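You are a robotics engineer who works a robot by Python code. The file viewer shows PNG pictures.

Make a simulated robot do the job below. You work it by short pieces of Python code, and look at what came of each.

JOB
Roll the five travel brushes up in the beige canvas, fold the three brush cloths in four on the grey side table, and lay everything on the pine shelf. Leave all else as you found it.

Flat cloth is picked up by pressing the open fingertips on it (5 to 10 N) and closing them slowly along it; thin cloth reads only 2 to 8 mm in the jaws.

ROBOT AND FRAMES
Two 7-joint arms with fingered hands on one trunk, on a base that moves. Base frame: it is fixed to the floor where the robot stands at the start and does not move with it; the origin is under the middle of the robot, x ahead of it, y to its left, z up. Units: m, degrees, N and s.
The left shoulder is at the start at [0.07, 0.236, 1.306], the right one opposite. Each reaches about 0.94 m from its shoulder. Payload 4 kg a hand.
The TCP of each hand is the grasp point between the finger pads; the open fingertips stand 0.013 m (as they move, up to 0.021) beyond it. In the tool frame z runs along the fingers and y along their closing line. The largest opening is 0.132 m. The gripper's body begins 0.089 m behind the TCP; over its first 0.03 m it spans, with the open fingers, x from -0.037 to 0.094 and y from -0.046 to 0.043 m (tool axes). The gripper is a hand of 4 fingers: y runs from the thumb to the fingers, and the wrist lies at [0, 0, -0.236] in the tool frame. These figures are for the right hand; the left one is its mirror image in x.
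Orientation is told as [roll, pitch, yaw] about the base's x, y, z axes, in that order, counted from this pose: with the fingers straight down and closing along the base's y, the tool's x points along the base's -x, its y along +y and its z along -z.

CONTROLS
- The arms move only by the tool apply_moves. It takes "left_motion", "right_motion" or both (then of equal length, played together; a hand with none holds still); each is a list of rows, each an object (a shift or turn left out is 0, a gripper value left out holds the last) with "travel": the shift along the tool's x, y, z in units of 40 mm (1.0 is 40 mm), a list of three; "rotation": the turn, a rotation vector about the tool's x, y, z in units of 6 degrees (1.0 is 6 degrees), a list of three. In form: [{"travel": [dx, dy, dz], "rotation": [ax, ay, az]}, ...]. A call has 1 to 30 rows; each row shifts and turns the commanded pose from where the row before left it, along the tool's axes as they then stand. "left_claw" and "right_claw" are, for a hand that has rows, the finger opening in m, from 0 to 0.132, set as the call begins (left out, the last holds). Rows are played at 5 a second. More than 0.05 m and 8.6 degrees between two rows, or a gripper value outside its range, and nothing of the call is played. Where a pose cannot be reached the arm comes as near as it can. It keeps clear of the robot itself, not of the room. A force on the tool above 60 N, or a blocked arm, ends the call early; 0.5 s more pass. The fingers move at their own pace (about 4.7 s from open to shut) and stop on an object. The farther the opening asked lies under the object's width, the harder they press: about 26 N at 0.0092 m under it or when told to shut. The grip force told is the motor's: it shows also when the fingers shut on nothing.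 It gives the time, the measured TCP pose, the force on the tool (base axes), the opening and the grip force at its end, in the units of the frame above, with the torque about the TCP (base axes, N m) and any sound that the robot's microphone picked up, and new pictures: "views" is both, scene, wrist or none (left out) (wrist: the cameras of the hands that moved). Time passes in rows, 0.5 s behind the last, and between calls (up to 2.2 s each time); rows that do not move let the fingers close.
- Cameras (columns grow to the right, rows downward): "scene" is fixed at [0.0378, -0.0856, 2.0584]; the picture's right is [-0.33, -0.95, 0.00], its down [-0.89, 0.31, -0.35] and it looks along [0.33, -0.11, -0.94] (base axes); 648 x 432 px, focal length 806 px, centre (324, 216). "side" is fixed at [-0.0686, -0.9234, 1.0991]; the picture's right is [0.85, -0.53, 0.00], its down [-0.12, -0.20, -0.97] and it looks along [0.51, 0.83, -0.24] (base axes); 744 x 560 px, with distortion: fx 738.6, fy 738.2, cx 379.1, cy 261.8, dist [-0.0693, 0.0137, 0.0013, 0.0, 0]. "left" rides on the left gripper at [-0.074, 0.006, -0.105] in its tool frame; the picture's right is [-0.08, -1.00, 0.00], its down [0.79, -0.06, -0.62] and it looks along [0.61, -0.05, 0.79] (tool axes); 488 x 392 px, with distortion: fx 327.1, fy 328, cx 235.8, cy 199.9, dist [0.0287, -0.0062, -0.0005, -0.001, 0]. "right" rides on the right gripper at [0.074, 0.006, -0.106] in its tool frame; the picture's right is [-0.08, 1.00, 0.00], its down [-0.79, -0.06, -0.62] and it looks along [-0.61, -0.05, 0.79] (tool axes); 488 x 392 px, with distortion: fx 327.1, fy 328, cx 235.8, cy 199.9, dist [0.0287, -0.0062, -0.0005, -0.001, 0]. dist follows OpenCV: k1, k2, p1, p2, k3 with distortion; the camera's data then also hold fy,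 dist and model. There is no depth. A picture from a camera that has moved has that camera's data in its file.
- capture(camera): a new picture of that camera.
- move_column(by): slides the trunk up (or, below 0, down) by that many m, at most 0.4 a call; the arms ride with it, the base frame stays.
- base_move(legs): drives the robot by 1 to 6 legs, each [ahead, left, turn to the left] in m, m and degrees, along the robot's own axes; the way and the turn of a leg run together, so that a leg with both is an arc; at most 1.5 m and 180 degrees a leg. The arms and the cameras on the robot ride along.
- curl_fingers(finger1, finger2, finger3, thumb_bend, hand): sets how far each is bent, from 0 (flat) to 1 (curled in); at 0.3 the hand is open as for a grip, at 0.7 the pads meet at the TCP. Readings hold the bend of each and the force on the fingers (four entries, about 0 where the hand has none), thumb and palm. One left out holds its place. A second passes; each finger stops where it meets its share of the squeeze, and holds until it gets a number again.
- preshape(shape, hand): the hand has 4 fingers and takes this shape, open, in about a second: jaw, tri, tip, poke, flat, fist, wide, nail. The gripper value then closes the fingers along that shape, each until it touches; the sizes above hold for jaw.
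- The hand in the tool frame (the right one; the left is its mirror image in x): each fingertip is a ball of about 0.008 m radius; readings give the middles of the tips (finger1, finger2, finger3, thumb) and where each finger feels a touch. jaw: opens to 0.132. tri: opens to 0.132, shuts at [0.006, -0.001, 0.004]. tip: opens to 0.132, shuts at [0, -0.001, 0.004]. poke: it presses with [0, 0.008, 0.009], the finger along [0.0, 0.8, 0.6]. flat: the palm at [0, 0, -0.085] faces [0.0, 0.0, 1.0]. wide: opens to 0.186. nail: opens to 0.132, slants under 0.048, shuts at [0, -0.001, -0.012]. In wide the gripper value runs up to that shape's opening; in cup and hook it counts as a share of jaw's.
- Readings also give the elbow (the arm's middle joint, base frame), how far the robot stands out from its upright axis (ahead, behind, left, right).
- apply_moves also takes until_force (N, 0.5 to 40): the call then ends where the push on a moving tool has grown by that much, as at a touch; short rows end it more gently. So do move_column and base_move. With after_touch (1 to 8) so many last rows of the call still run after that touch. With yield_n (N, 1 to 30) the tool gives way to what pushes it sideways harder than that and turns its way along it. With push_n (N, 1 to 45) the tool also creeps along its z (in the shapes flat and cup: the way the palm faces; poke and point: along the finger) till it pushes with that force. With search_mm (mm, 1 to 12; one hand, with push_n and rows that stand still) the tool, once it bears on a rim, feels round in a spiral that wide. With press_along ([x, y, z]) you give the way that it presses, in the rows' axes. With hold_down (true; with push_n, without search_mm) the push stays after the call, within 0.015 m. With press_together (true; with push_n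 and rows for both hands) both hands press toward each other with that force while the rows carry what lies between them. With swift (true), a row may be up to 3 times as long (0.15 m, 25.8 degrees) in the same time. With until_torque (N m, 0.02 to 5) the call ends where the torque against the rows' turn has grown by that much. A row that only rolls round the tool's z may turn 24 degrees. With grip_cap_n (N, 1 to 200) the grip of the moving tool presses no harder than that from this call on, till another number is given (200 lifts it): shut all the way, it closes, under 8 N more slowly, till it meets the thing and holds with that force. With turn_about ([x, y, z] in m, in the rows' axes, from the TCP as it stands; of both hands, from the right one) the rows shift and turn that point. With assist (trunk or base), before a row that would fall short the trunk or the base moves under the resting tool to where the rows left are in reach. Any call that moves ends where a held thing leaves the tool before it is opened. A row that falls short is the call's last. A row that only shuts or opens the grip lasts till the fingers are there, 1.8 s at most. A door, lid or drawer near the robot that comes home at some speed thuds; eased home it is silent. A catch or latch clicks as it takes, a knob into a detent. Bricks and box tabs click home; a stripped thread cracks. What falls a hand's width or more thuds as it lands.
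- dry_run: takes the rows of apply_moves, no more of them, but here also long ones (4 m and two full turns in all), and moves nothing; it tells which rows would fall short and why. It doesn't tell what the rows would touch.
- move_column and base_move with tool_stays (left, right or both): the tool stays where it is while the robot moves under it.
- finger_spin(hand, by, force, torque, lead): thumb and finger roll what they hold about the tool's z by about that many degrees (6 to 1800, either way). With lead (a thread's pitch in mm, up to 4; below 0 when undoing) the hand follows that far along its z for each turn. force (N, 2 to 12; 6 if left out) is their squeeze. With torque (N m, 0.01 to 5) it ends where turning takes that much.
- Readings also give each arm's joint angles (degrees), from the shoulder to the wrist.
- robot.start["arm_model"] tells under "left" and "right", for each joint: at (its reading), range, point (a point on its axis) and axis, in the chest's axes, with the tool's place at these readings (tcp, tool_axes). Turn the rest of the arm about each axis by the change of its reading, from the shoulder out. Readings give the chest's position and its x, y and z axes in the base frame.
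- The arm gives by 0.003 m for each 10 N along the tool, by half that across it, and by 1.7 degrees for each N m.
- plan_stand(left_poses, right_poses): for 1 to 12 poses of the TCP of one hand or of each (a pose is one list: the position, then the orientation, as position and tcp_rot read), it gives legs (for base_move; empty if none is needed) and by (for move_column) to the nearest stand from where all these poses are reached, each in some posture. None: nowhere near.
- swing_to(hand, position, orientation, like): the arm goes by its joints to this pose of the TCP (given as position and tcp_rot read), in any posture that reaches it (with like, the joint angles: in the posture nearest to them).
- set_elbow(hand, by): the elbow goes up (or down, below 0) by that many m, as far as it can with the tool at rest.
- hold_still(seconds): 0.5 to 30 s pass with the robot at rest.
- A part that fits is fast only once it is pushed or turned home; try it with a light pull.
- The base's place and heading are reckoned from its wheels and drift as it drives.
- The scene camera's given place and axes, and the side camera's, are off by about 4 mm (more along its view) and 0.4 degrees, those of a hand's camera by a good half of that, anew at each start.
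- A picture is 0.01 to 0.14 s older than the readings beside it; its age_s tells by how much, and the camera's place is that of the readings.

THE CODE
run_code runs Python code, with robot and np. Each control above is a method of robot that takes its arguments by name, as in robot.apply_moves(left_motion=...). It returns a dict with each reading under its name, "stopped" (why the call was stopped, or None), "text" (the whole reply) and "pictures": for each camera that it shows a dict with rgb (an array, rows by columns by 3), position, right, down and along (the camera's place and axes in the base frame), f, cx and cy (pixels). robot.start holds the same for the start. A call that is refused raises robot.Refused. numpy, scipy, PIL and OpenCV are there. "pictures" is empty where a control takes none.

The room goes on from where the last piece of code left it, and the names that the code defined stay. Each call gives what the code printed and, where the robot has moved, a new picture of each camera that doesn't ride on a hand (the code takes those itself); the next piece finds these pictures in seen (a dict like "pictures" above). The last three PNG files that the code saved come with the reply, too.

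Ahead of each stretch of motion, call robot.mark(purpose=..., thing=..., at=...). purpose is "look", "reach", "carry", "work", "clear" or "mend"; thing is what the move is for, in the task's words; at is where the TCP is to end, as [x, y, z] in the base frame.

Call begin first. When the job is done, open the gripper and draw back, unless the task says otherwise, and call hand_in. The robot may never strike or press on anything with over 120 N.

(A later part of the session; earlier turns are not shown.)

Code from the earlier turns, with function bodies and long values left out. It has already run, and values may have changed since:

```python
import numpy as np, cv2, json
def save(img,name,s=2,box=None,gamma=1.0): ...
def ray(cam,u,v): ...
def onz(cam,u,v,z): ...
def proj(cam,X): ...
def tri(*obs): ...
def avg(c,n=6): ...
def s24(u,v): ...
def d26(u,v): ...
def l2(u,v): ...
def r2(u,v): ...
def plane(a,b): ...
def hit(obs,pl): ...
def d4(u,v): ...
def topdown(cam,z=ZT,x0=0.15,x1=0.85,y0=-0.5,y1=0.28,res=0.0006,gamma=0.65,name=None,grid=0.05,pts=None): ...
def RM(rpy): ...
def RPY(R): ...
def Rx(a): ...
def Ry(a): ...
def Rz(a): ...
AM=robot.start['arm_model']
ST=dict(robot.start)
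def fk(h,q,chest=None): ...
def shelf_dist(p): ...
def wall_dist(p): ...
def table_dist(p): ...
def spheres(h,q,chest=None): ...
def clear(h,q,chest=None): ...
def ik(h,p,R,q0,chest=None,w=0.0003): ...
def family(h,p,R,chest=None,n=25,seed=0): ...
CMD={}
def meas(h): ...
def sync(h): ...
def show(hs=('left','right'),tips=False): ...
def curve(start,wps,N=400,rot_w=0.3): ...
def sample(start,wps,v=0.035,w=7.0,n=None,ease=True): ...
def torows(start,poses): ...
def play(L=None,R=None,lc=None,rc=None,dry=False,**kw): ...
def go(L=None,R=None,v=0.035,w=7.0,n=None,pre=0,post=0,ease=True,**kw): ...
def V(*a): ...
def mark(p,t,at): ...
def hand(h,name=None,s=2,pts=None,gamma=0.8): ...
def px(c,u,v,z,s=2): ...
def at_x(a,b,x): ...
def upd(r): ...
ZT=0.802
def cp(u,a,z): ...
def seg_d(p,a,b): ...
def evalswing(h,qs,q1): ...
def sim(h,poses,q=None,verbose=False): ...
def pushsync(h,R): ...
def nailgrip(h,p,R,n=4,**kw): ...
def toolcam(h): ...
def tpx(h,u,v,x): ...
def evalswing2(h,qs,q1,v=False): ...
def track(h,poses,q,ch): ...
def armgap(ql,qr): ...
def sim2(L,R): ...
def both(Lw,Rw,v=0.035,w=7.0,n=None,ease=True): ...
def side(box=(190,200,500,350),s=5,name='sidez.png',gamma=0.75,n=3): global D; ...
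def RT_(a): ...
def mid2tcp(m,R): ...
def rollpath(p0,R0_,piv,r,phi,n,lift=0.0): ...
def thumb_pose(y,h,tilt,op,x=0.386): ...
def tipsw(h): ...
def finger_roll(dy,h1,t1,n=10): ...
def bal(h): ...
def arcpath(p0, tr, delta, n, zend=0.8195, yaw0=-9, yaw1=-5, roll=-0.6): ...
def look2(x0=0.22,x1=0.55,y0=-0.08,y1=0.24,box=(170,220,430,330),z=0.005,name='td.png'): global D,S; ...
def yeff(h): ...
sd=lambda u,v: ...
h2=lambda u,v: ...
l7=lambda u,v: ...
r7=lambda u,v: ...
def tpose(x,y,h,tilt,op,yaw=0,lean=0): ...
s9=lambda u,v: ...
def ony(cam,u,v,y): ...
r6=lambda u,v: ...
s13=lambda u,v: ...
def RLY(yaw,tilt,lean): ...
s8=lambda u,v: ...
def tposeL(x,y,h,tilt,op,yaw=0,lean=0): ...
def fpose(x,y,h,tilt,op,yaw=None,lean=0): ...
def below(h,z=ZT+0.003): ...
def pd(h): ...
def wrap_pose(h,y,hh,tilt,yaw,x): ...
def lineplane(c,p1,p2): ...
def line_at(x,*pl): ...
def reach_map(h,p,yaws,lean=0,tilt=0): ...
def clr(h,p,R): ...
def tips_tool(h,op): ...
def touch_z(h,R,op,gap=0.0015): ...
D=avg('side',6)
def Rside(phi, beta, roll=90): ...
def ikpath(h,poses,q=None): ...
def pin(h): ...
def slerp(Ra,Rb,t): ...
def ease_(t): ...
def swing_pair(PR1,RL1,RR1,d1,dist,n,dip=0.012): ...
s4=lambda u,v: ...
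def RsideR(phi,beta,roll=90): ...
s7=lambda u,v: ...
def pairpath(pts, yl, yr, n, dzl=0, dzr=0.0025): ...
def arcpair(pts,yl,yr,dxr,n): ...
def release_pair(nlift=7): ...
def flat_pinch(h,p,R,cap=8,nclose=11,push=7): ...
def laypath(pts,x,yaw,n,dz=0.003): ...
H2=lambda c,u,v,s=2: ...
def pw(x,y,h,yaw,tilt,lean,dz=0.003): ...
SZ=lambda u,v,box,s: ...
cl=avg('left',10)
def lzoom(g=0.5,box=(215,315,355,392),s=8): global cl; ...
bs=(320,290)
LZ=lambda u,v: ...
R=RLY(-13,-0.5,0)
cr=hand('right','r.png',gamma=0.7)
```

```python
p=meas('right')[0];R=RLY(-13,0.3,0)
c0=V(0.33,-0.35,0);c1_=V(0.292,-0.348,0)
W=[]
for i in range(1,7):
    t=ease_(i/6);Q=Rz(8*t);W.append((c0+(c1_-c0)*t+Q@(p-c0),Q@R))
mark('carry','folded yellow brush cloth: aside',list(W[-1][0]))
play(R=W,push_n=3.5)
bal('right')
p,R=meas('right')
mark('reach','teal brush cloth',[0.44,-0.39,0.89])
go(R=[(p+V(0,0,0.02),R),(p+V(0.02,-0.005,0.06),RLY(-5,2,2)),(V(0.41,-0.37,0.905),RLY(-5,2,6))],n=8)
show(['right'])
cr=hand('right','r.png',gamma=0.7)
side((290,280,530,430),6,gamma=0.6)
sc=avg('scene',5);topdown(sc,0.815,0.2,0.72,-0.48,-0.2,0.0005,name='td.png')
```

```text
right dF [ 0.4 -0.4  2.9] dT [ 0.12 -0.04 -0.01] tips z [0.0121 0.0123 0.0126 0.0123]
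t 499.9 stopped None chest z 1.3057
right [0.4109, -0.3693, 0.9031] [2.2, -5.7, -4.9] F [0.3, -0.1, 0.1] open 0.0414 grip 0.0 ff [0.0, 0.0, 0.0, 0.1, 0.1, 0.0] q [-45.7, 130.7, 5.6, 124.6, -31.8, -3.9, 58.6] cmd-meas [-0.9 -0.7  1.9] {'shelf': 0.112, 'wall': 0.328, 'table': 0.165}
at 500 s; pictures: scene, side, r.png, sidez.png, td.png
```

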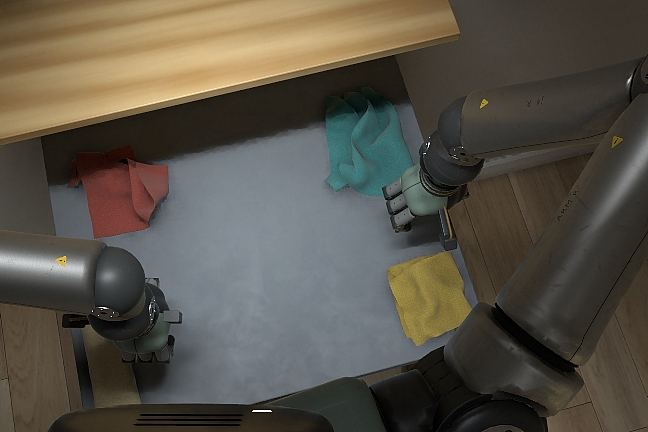

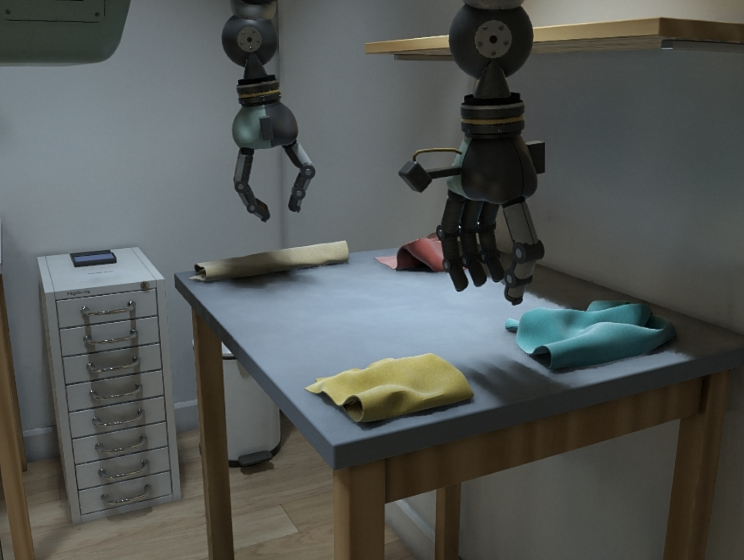

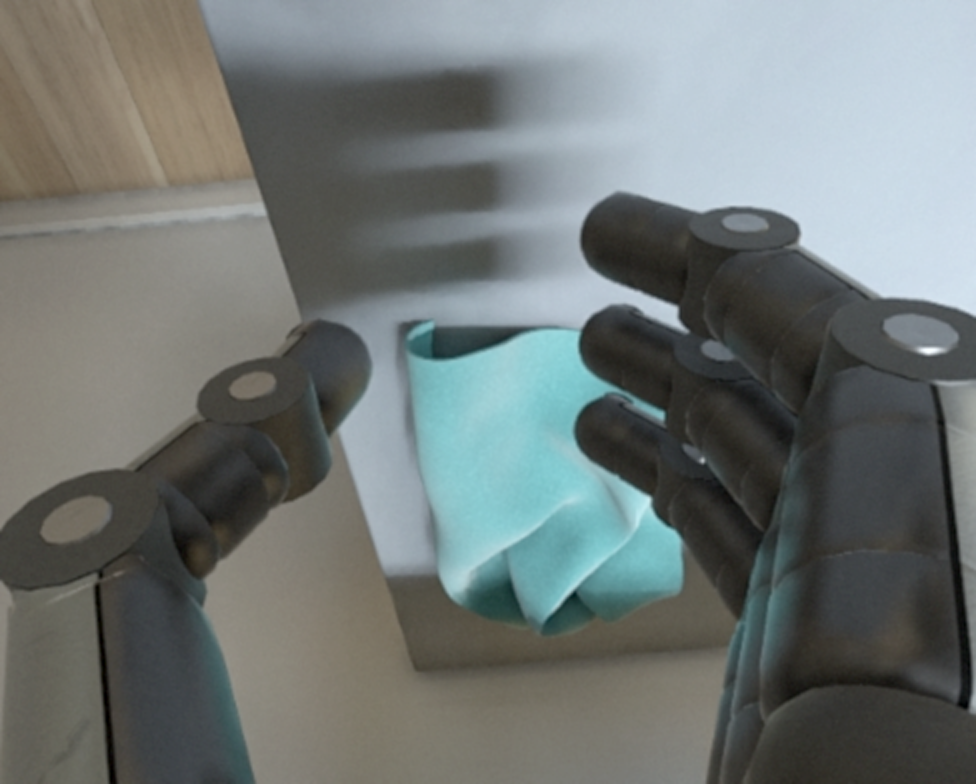

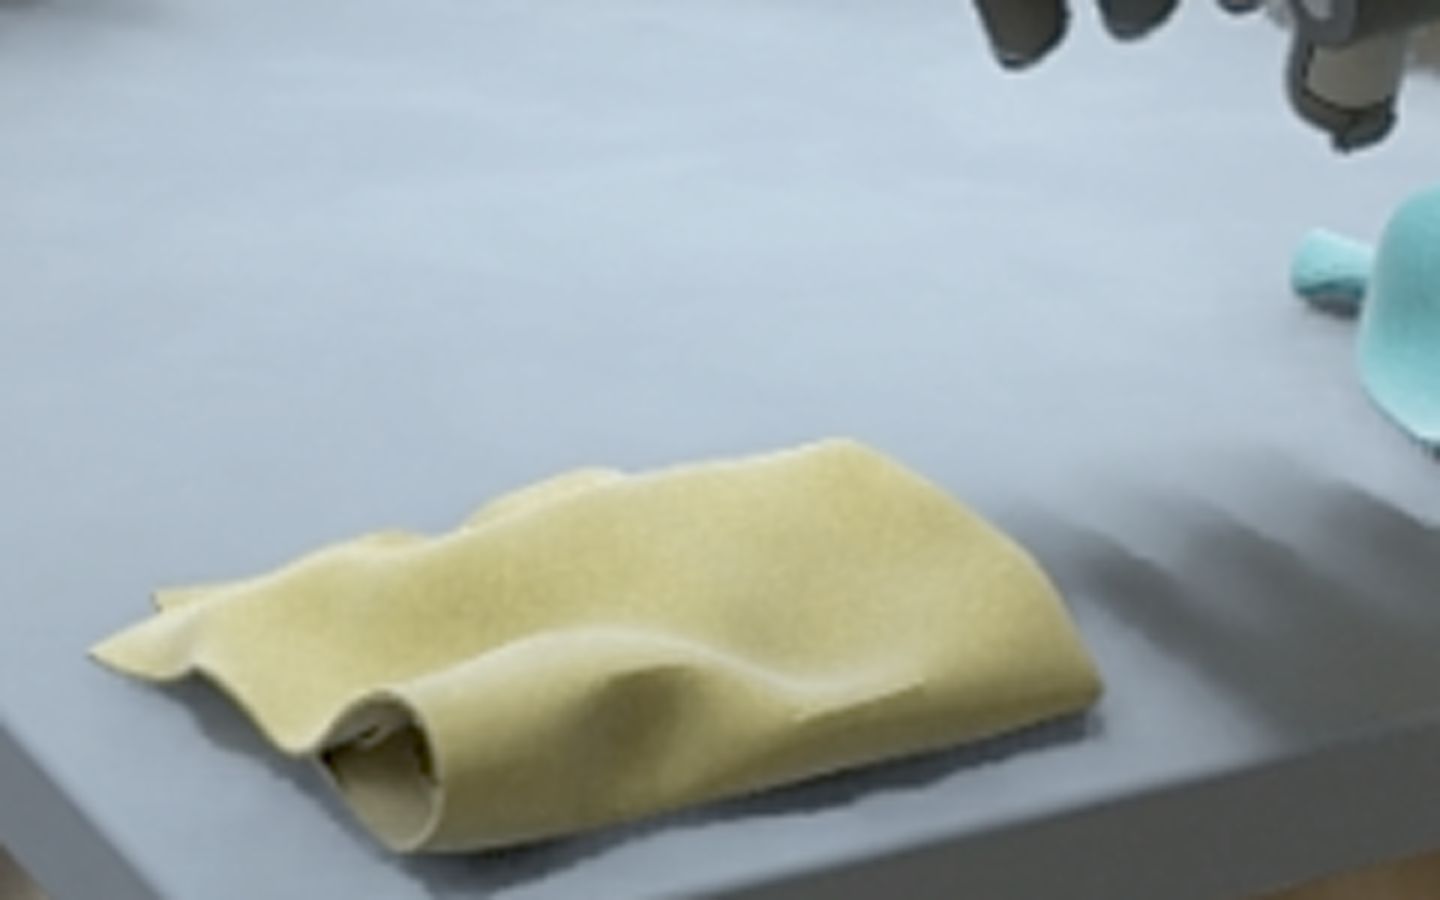

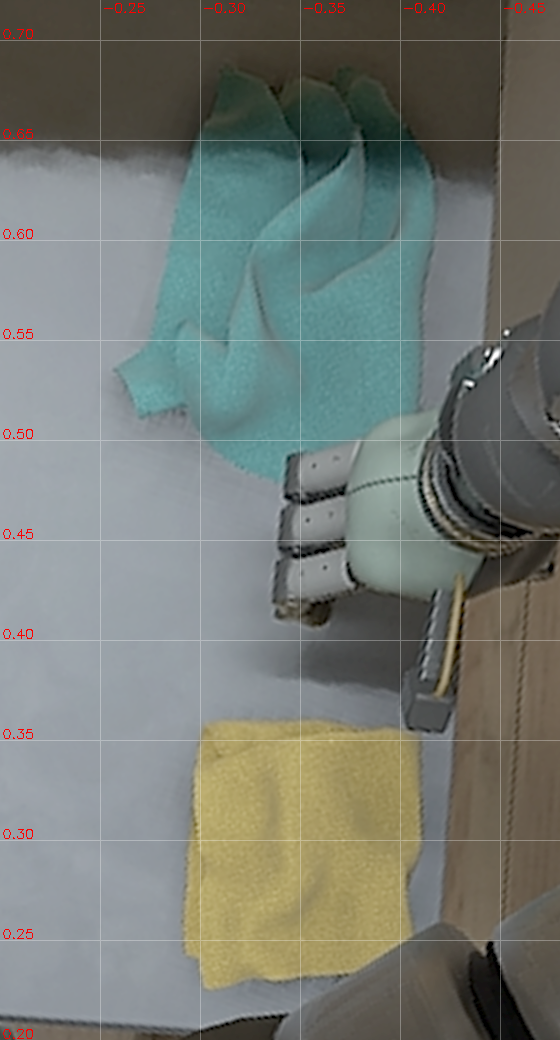

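```python
side((495,290,690,385),7,gamma=0.6,n=5)
cr=avg('right',4)
save(cr['rgb'],'rz.png',6,box=(185,140,355,330),gamma=0.9)
for j in robot.start['arm_model']['right']['joints'] if 'joints' in robot.start['arm_model']['right'] else []: print(j)
```

```text
at 500 s; pictures: sidez.png, rz.png
```

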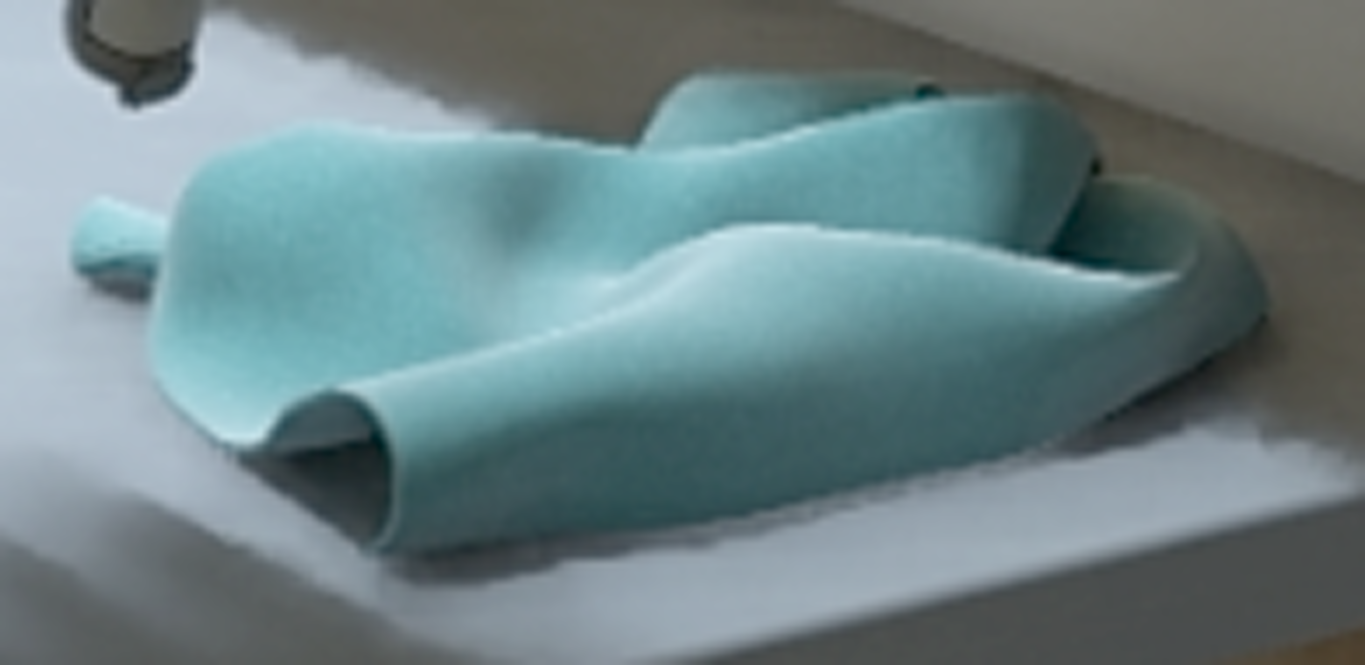

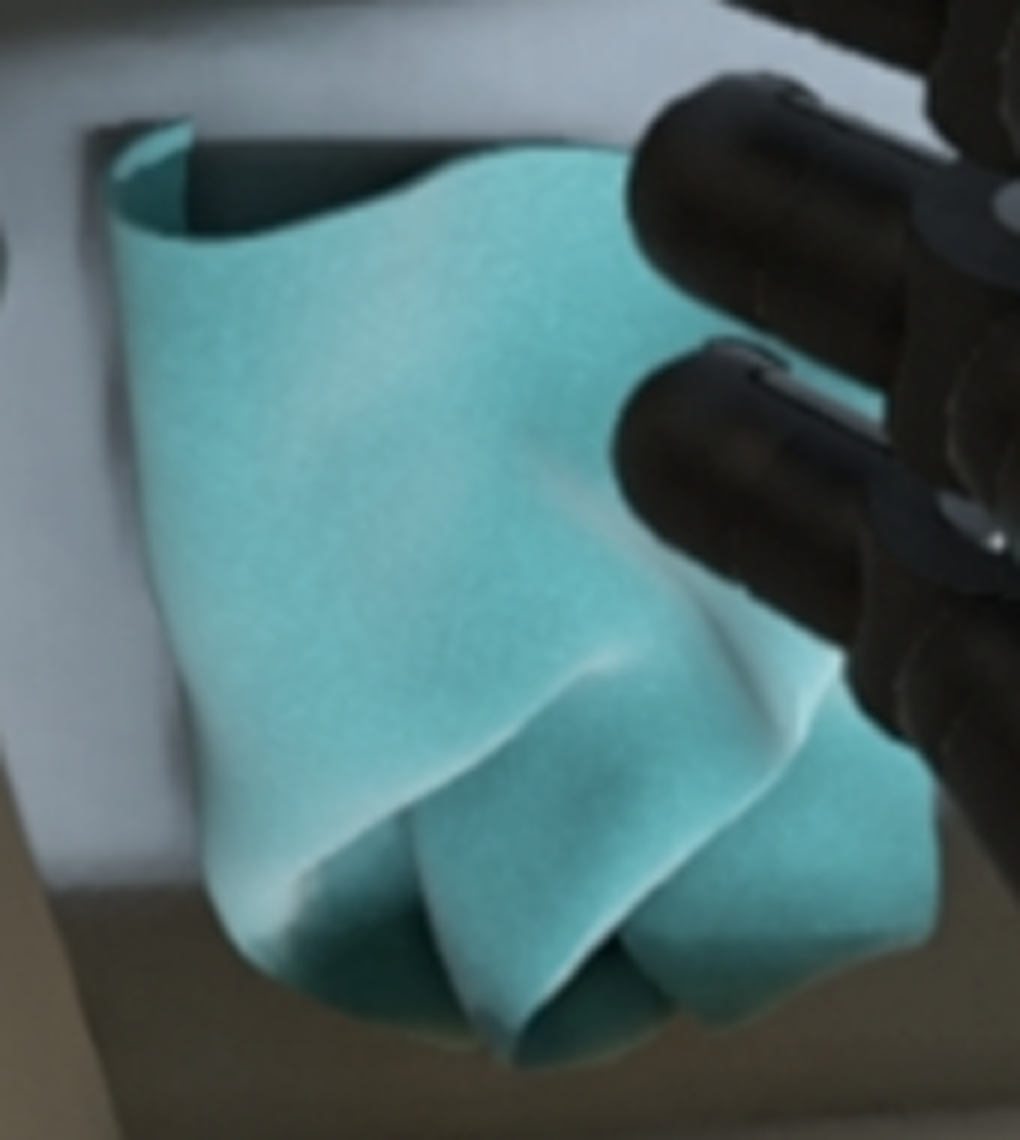

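```python
bs=(495,290);br=(185,140)
print('tip',tri((D,*SZ(372,550,bs,7)),(cr,*SZ(192,120,br,6))))
print('top',tri((D,*SZ(335,392,bs,7)),(cr,*SZ(225,241,br,6))))
print('wall',tri((D,*SZ(397,475,bs,7)),(cr,*SZ(108,185,br,6))))
print('low',tri((D,*SZ(240,445,bs,7)),(cr,*SZ(520,146,br,6))))
print(AM['right']['range'])
def reach(h,p,R,seeds=None):
    best=None
    q0s=[np.array(ST[h+'_joint angles'],float)]+(seeds or [])
    for q0 in q0s:
        q,e=ik(h,p,R,q0)
        if best is None or e<best[1]-1e-3: best=(q,e)
    return best[0].round(0),round(best[1],3),clear(h,best[0])
for y,t in ((-0.45,65),(-0.45,50),(-0.25,-15),(-0.25,-25),(-0.25,-35),(-0.25,-45),(-0.25,-55)):
    print(y,t,reach('right',V(0.445,y,0.83),RLY(-4,t,0)))
```

```text
tip (array([ 0.4729, -0.39  ,  0.8016]), [0.0012, 0.0012])
top (array([ 0.4698, -0.3852,  0.8274]), [0.0005, 0.0005])
wall (array([ 0.4682, -0.3992,  0.8179]), [0.001, 0.001])
low (array([ 0.4831, -0.3497,  0.8038]), [0.0011, 0.0011])
[[-66.0, 170.0], [-23.0, 147.0], [-147.0, 147.0], [2.0, 144.0], [-84.0, 84.0], [-115.0, 115.0], [-172.0, 172.0]]
-0.45 65 (array([-64., 107.,   3.,  85.,   8.,  54.,  43.]), 0.801, {'shelf': 0.207, 'wall': 0.318, 'table': 0.122})
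-0.45 50 (array([-64., 113.,   1.,  86.,   5.,  47.,  42.]), 0.484, {'shelf': 0.19, 'wall': 0.302, 'table': 0.114})
-0.25 -15 (array([-64., 145.,  25., 120., -38.,  -6.,  74.]), 0.699, {'shelf': 0.081, 'wall': 0.306, 'table': 0.13})
-0.25 -25 (array([-64., 145.,  27., 121., -44.,  -8.,  76.]), 0.942, {'shelf': 0.084, 'wall': 0.309, 'table': 0.138})
-0.25 -35 (array([-64., 145.,  29., 122., -49.,  -9.,  77.]), 1.2, {'shelf': 0.088, 'wall': 0.311, 'table': 0.146})
-0.25 -45 (array([-64., 145.,  31., 123., -54., -10.,  78.]), 1.467, {'shelf': 0.091, 'wall': 0.313, 'table': 0.153})
-0.25 -55 (array([-64., 145.,  32., 124., -58., -11.,  79.]), 1.741, {'shelf': 0.094, 'wall': 0.315, 'table': 0.16})
at 500 s; pictures: none, as the robot has not moved
```

```python
for k in ['at','axis','point']: print(k,np.round(np.array(AM['right'][k]),3).tolist())
print(ST['right_elbow'],ST['left_elbow'])
def branches(h,p,R,n=60,seed=0):
    rs=np.random.RandomState(seed);rg=np.array(AM[h]['range']);out=[]
    for i in range(n):
        q0=rg[:,0]+(rg[:,1]-rg[:,0])*rs.rand(7)
        q,e=ik(h,p,R,q0)
        if e<0.003: out.append(q)
    return np.array(out)
B=branches('right',V(0.492,-0.391,0.82),RLY(-5,0,8),40)
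for q in B[np.argsort(B[:,1])][::2]: print(q.round(0),fk('right',q)[2][3].round(2))
```

```text
at [-32.26, 111.53, 13.59, 100.77, -66.17, 13.75, 22.2]
axis [[0.0, -1.0, 0.002], [-0.847, 0.001, 0.531], [0.195, -0.93, 0.313], [0.281, 0.358, 0.89], [0.367, -0.897, 0.245], [0.925, 0.381, 0.009], [0.011, -0.004, -1.0]]
point [[0.066, -0.16, 0.001], [0.066, -0.233, 0.001], [0.086, -0.33, 0.034], [0.163, -0.553, 0.099], [0.423, -0.509, -0.001], [0.431, -0.527, -0.077], [0.432, -0.527, -0.132]]
[0.256, -0.497, 1.4428] [0.408, 0.2852, 1.3761]
[ 82. -21. 111.  97.  65. -19. 110.] [ 0.4  -0.14  1.25]
[ 87. -19. 119.  98.  59. -15. 107.] [ 0.41 -0.15  1.27]
[  27.  -13.   60.   94.  -82. -113.  -61.] [ 0.24 -0.19  1.01]
[  11.   -6.   35.  102.  -30. -103.  -91.] [ 0.16 -0.22  0.97]
[103.  -4. 145. 101.  35.  -4.  92.] [ 0.41 -0.23  1.36]
[103.  -4. 145. 101.  35.  -4.  92.] [ 0.41 -0.23  1.36]
[103.  -4. 145. 101.  35.  -4.  92.] [ 0.41 -0.23  1.36]
[ 29.  56. -35.  94. -82. -32.  23.] [ 0.19 -0.51  1.13]
[ 29.  56. -35.  94. -82. -32.  23.] [ 0.19 -0.51  1.13]
[  80.   64. -110.   99.  -55.  -13.   38.] [ 0.25 -0.53  1.27]
[  74.   65. -101.   99.  -58.  -15.   36.] [ 0.24 -0.54  1.25]
[ 61.  65. -83.  98. -64. -18.  32.] [ 0.22 -0.54  1.22]
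[ 68.  65. -93.  98. -61. -16.  34.] [ 0.23 -0.54  1.24]
at 500 s; pictures: none, as the robot has not moved
```

```python
RTl=RLY(-5,0.8,6)
W=sample(CMD['right'],[(V(0.47,-0.386,0.875),RTl),(V(0.491,-0.388,0.85),RTl),(V(0.491,-0.388,0.82),RTl)],n=9)
r=play(R=W,dry=True);print([k for k in r])
qa=np.array(ST['right_joint angles'],float)
for qb0 in ([60,65,-83,98,-64,-18,32],[40,65,-55,98,-74,-25,28]):
    qb,e=ik('right',V(0.488,-0.388,0.865),RTl,qb0);print(qb.round(0),e)
    for t in np.linspace(0,1,7):
        q=qa+(qb-qa)*t;p,R,pts=fk('right',q);print(round(t,2),p.round(3),np.round(RPY(R),0),pts[3].round(2),clear('right',q))
```

```text
every row is in reach
right fingertips at the last pose, as now bent (base frame): [[0.471, -0.357, 0.812], [0.494, -0.359, 0.814], [0.517, -0.361, 0.816], [0.489, -0.418, 0.814]]
['stopped', 'text', 'every row is in reach', 'right fingertips at the last pose, as now bent (base frame)', 'pictures']
[ 65.  66. -81. 101. -72. -15.  36.] 3.5609766293103932e-06
0.0 [ 0.408 -0.368  0.906] [ 2. -6. -5.] [ 0.26 -0.5   1.44] {'shelf': 0.112, 'wall': 0.328, 'table': 0.165}
0.17 [ 0.414 -0.481  0.936] [ -2. -12. -17.] [ 0.18 -0.54  1.44] {'shelf': 0.115, 'wall': 0.324, 'table': 0.196}
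0.33 [ 0.394 -0.537  0.93 ] [ -1. -13. -26.] [ 0.11 -0.57  1.4 ] {'shelf': 0.151, 'wall': 0.342, 'table': 0.203}
0.5 [ 0.384 -0.535  0.897] [  2. -11. -30.] [ 0.09 -0.58  1.34] {'shelf': 0.165, 'wall': 0.35, 'table': 0.175}
0.67 [ 0.4   -0.493  0.862] [  5.  -8. -27.] [ 0.11 -0.58  1.28] {'shelf': 0.141, 'wall': 0.333, 'table': 0.132}
0.83 [ 0.438 -0.435  0.849] [  5.  -6. -18.] [ 0.16 -0.57  1.24] {'shelf': 0.085, 'wall': 0.295, 'table': 0.108}
1.0 [ 0.488 -0.388  0.865] [ 1. -6. -5.] [ 0.22 -0.54  1.24] {'shelf': 0.027, 'wall': 0.247, 'table': 0.124}
[ 45.  63. -54.  99. -82. -21.  32.] 5.316776001524657e-06
0.0 [ 0.408 -0.368  0.906] [ 2. -6. -5.] [ 0.26 -0.5   1.44] {'shelf': 0.112, 'wall': 0.328, 'table': 0.165}
0.17 [ 0.423 -0.471  0.934] [ -2. -12. -15.] [ 0.18 -0.54  1.44] {'shelf': 0.107, 'wall': 0.317, 'table': 0.192}
0.33 [ 0.411 -0.531  0.933] [ -3. -15. -23.] [ 0.13 -0.57  1.4 ] {'shelf': 0.133, 'wall': 0.327, 'table': 0.202}
0.5 [ 0.401 -0.542  0.907] [ -1. -13. -27.] [ 0.1  -0.58  1.33] {'shelf': 0.147, 'wall': 0.333, 'table': 0.183}
0.67 [ 0.411 -0.511  0.875] [  1. -10. -25.] [ 0.11 -0.58  1.27] {'shelf': 0.13, 'wall': 0.322, 'table': 0.147}
0.83 [ 0.442 -0.453  0.857] [  2.  -7. -17.] [ 0.15 -0.56  1.22] {'shelf': 0.081, 'wall': 0.29, 'table': 0.117}
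1.0 [ 0.488 -0.388  0.865] [ 1. -6. -5.] [ 0.21 -0.53  1.19] {'shelf': 0.023, 'wall': 0.247, 'table': 0.124}
at 500 s; pictures: scene, side
```

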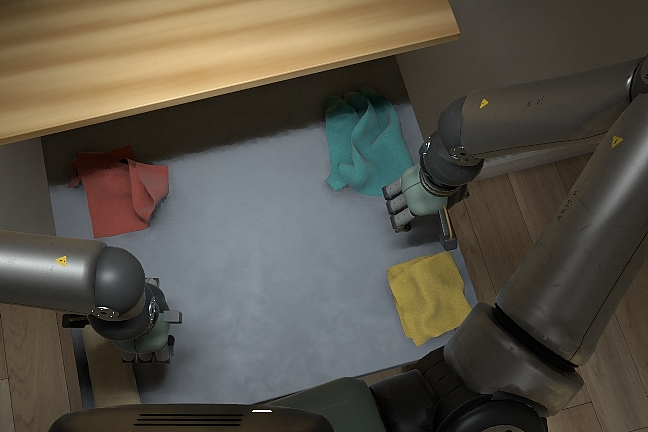

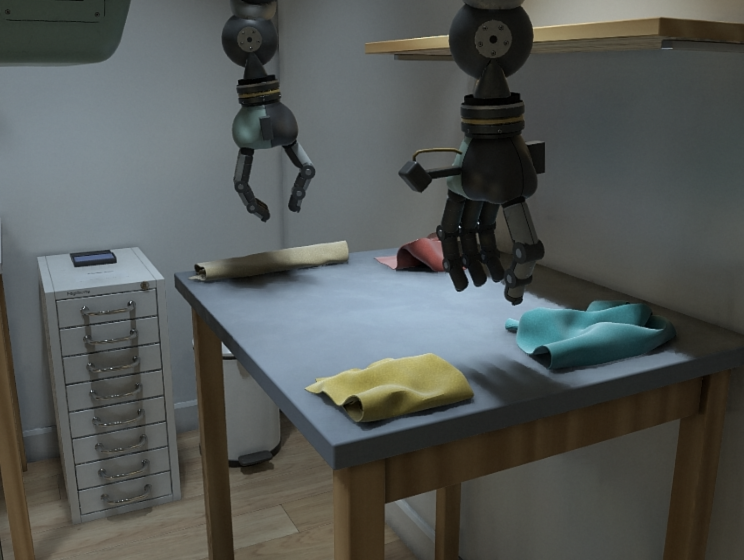

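```python
RTl=RLY(-5,0.8,8)
ph=V(0.486,-0.386,0.858)
qb,e=ik('right',ph,RTl,[70,66,-90,101,-68,-15,36]);print(qb.round(0),e,clear('right',qb))
mark('reach','teal brush cloth',list(ph))
try:
    r=upd(robot.swing_to(hand='right',position=[float(x) for x in ph],orientation=[float(x) for x in RPY(RTl)],like=[float(x) for x in qb]))
    CMD['right']=(ph,RTl)
    if r['stopped']: sync('right')
except robot.Refused as ex: print('refused',ex)
show(['right'],True)
t=tipsw('right').copy();t[:,2]=ZT+0.014
cr=hand('right','r.png',pts=t,gamma=0.8)
```

```text
[ 70.  68. -89. 103. -66. -15.  37.] 1.3971293187095383e-06 {'shelf': 0.038, 'wall': 0.253, 'table': 0.117}
t 504.6 stopped None chest z 1.3046
right [0.4863, -0.3864, 0.8581] [1.6, -8.1, -5.3] F [0.2, 0.2, -0.3] open 0.0414 grip 0.0 ff [0.1, 0.0, 0.1, 0.0, 0.0, 0.0] q [67.7, 68.3, -86.3, 104.3, -67.6, -16.0, 37.5] cmd-meas [-0.3  0.4 -0.1] {'shelf': 0.042, 'wall': 0.256, 'table': 0.12}
   tips [[0.0228, 0.0289, 0.005], [0.0004, 0.0287, 0.0049], [-0.0223, 0.0291, 0.0047], [-0.0001, -0.0297, 0.0045]] bend [0.57, 0.57, 0.57, 0.58]
at 505 s; pictures: scene, side, r.png
```

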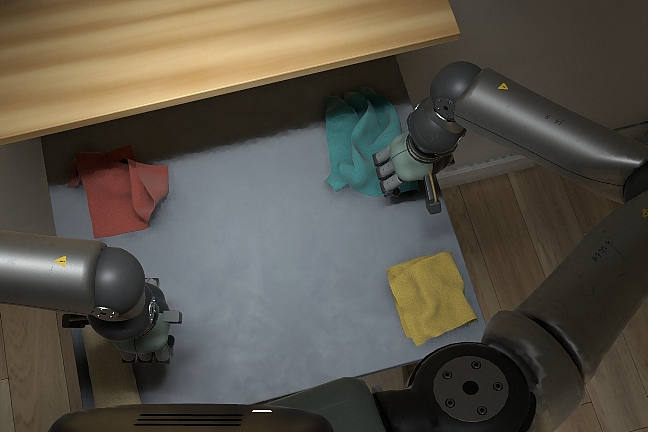

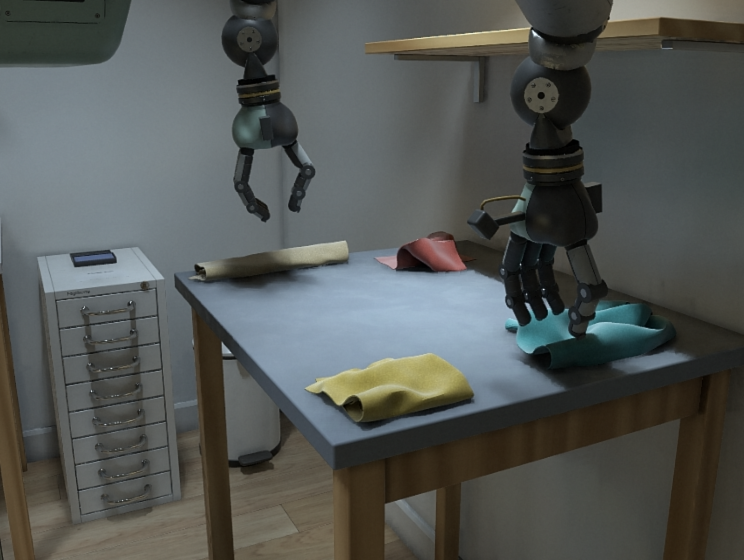

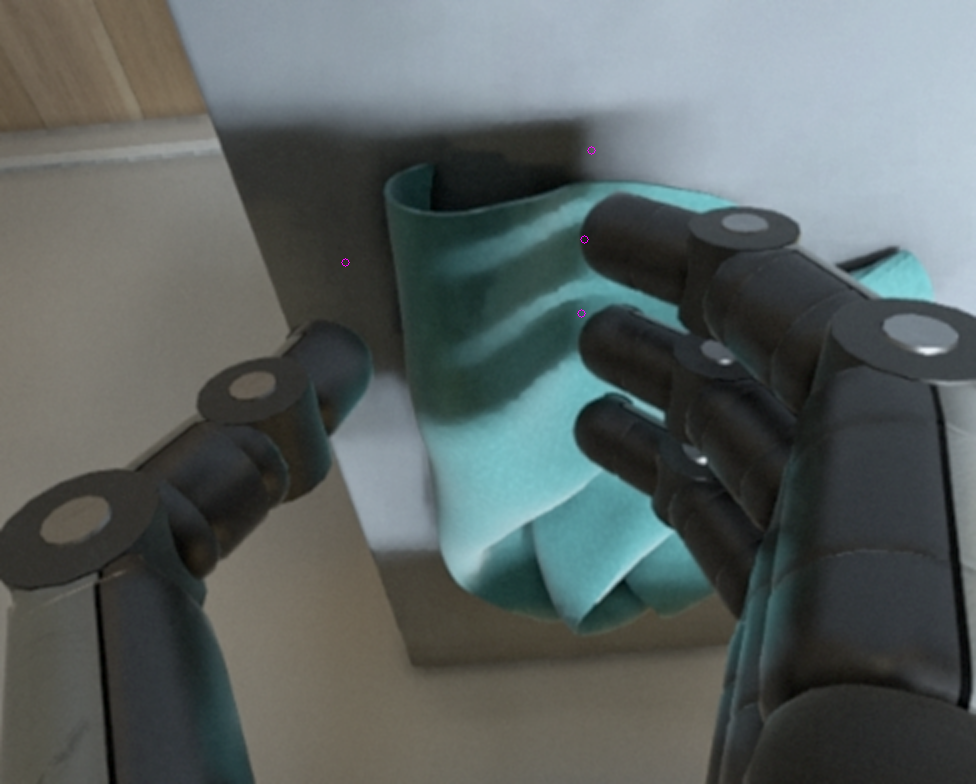

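```python
p=V(0.490,-0.385,0.8225)
mark('reach','teal brush cloth',list(p))
go(R=[(p,RTl)],n=4)
print(ST['right_force'],tipsw('right'))
play(R=[(p,RTl)]*9,rc=0,grip_cap_n=8)
show(['right'],True);print(pd('right'))
cr=hand('right','r.png',gamma=0.7)
```

```text
[0.5, 0.0, -0.2] [[ 0.4704 -0.3535  0.0129]
 [ 0.4924 -0.3556  0.0161]
 [ 0.5148 -0.3571  0.0194]
 [ 0.4881 -0.4138  0.0149]]
t 509.6 stopped None chest z 1.3046
right [0.4895, -0.3851, 0.8222] [1.6, -8.0, -4.9] F [0.3, 0.0, -0.2] open 0.0 grip 8.3 ff [0.0, 0.0, 0.0, 0.0, 0.1, 0.0] q [64.1, 65.9, -87.5, 100.0, -62.8, -17.2, 34.2] cmd-meas [0.5 0.1 0.3] {'shelf': 0.038, 'wall': 0.253, 'table': 0.083}
   tips [[0.023, -0.0021, 0.0047], [-0.0001, 0.0083, 0.0067], [-0.0225, -0.0026, 0.0038], [0.0004, -0.0079, 0.0055]] bend [0.74, 0.69, 0.74, 0.7]
0.0162
at 510 s; pictures: scene, side, r.png
```

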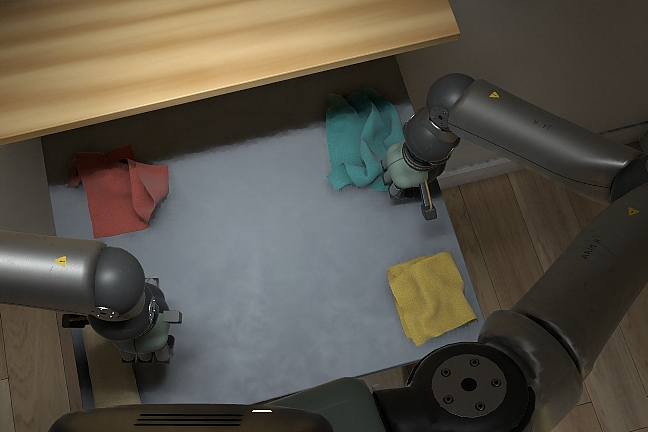

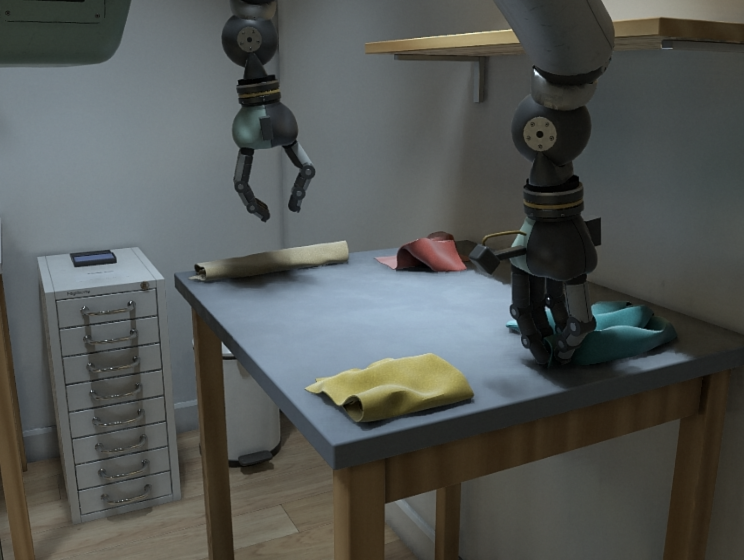

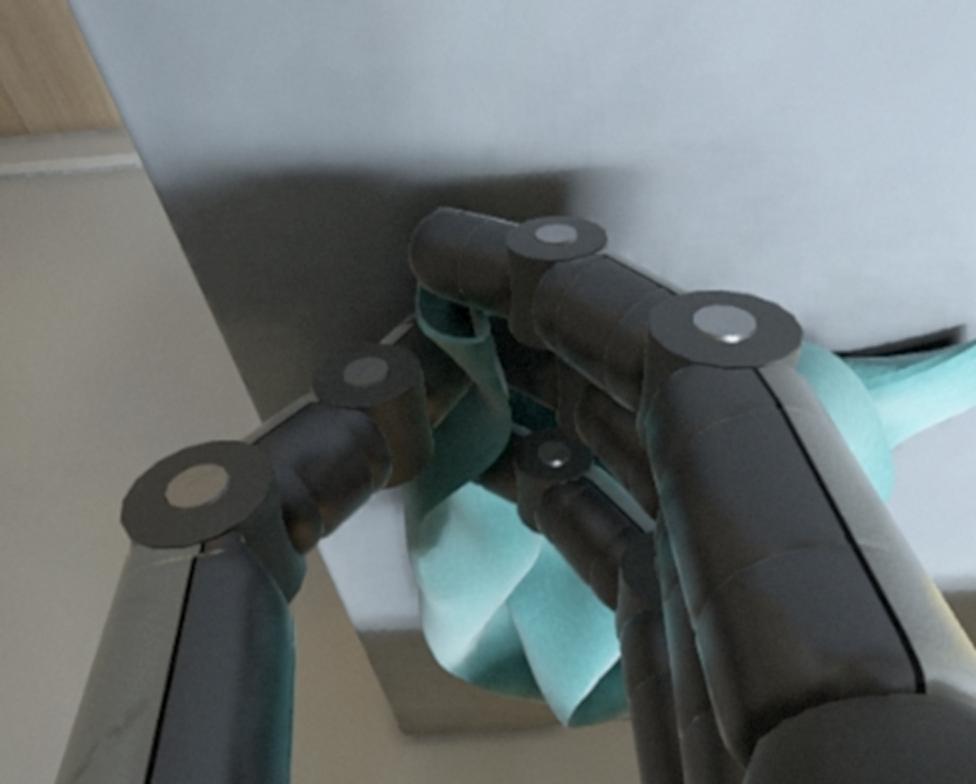

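```python
W=[(p+V(0,0,0.006),RTl),(p+V(0,0,0.016),RTl)]
W+=sample(W[-1],[(V(0.478,-0.365,0.92),RLY(-5,3,10)),(V(0.462,-0.31,1.03),RLY(-5,7,12)),(V(0.45,-0.245,1.125),RLY(-5,10,12))],n=13)
sim('right',W)
play(R=W,dry=True)
mark('work','teal brush cloth: lift it to hang',list(W[-1][0]))
play(R=W+[W[-1]]*2)
show(['right'],True);print(pd('right'))
cr=hand('right','r.png',gamma=0.7)
side((330,40,600,350),3,gamma=0.6)
sc=avg('scene',3);save(sc['rgb'],'scz.png',5,box=(250,90,450,290),gamma=0.7)
```

```text
sim right end q [116.  65. -95. 131. -82.  13.  73.] err 0.0 {'shelf': 0.034, 'wall': 0.249, 'table': 0.087}
every row is in reach
right fingertips at the last pose, as now bent (base frame): [[0.428, -0.244, 1.116], [0.452, -0.236, 1.12], [0.473, -0.248, 1.126], [0.451, -0.252, 1.119]]
t 513.3 stopped None chest z 1.3059
right [0.4505, -0.245, 1.1248] [11.2, -11.8, -5.2] F [0.3, 0.0, -0.4] open 0.0 grip 7.7 ff [0.0, 0.0, 0.0, 0.0, 0.1, 0.1] q [125.8, 64.1, -106.6, 132.0, -77.0, 13.8, 73.9] cmd-meas [-0.5  0.   0.2] {'shelf': 0.096, 'wall': 0.31, 'table': 0.383}
   tips [[0.023, -0.0021, 0.0047], [-0.0002, 0.008, 0.0076], [-0.0225, -0.0026, 0.0038], [0.0004, -0.0079, 0.0055]] bend [0.74, 0.69, 0.74, 0.7]
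0.0159
at 515 s; pictures: scene, side, r.png, sidez.png, scz.png
```

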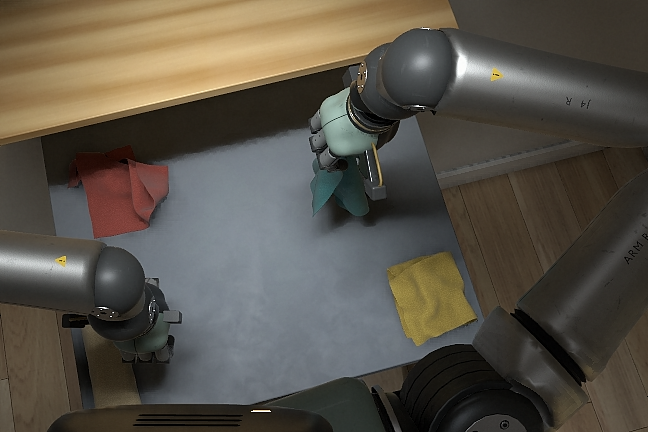

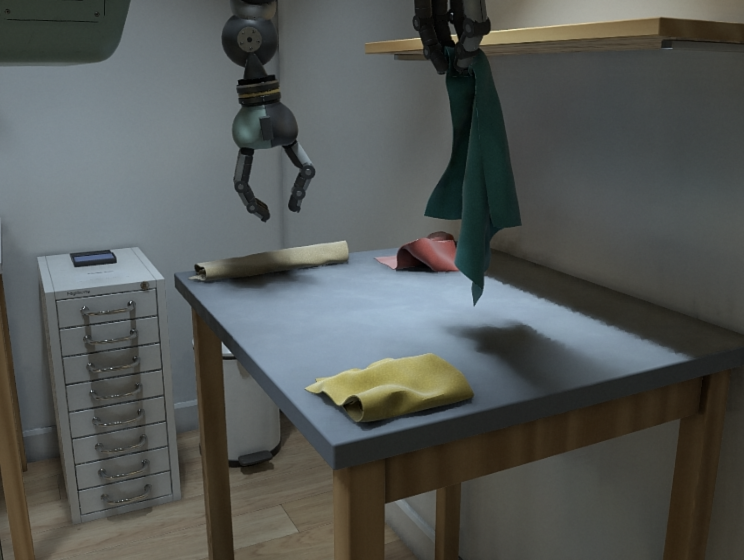

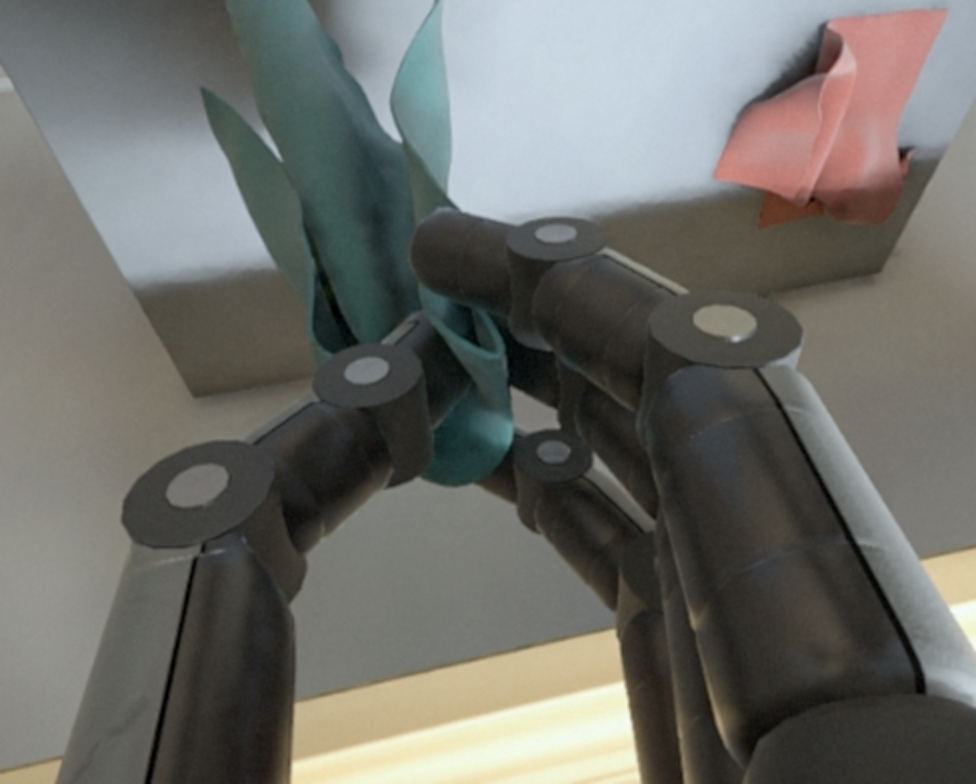

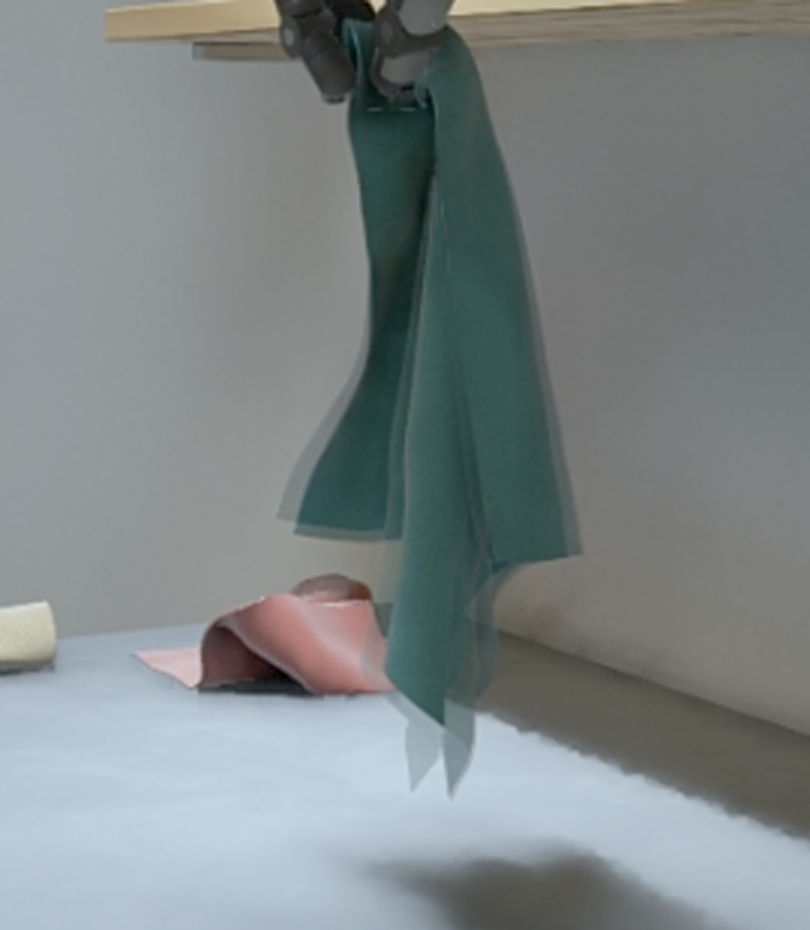

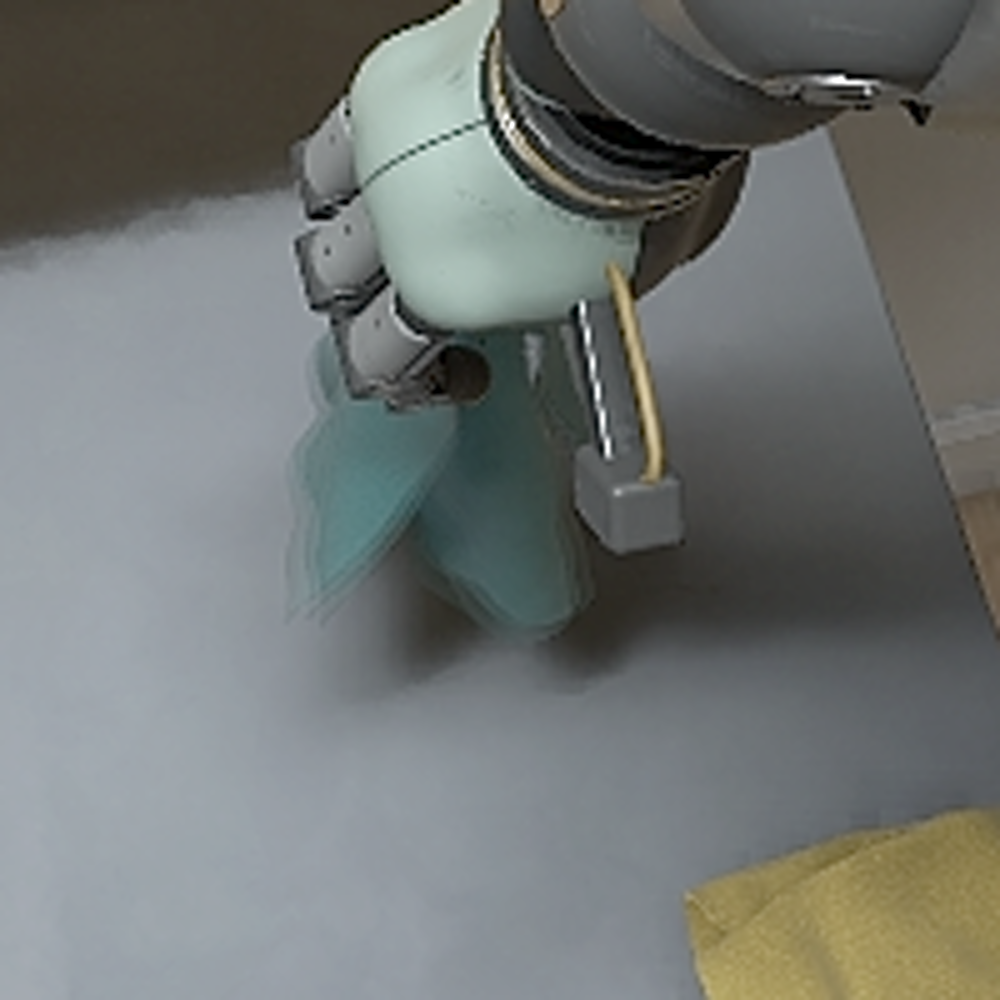

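```python
cr=hand('right','r.png',gamma=0.7)
side((400,60,560,320),4,gamma=0.5,n=2)
sc=avg('scene',2);save(sc['rgb'],'scz.png',9,box=(295,135,395,235),gamma=0.6)
```

```text
at 518 s; pictures: r.png, sidez.png, scz.png
```

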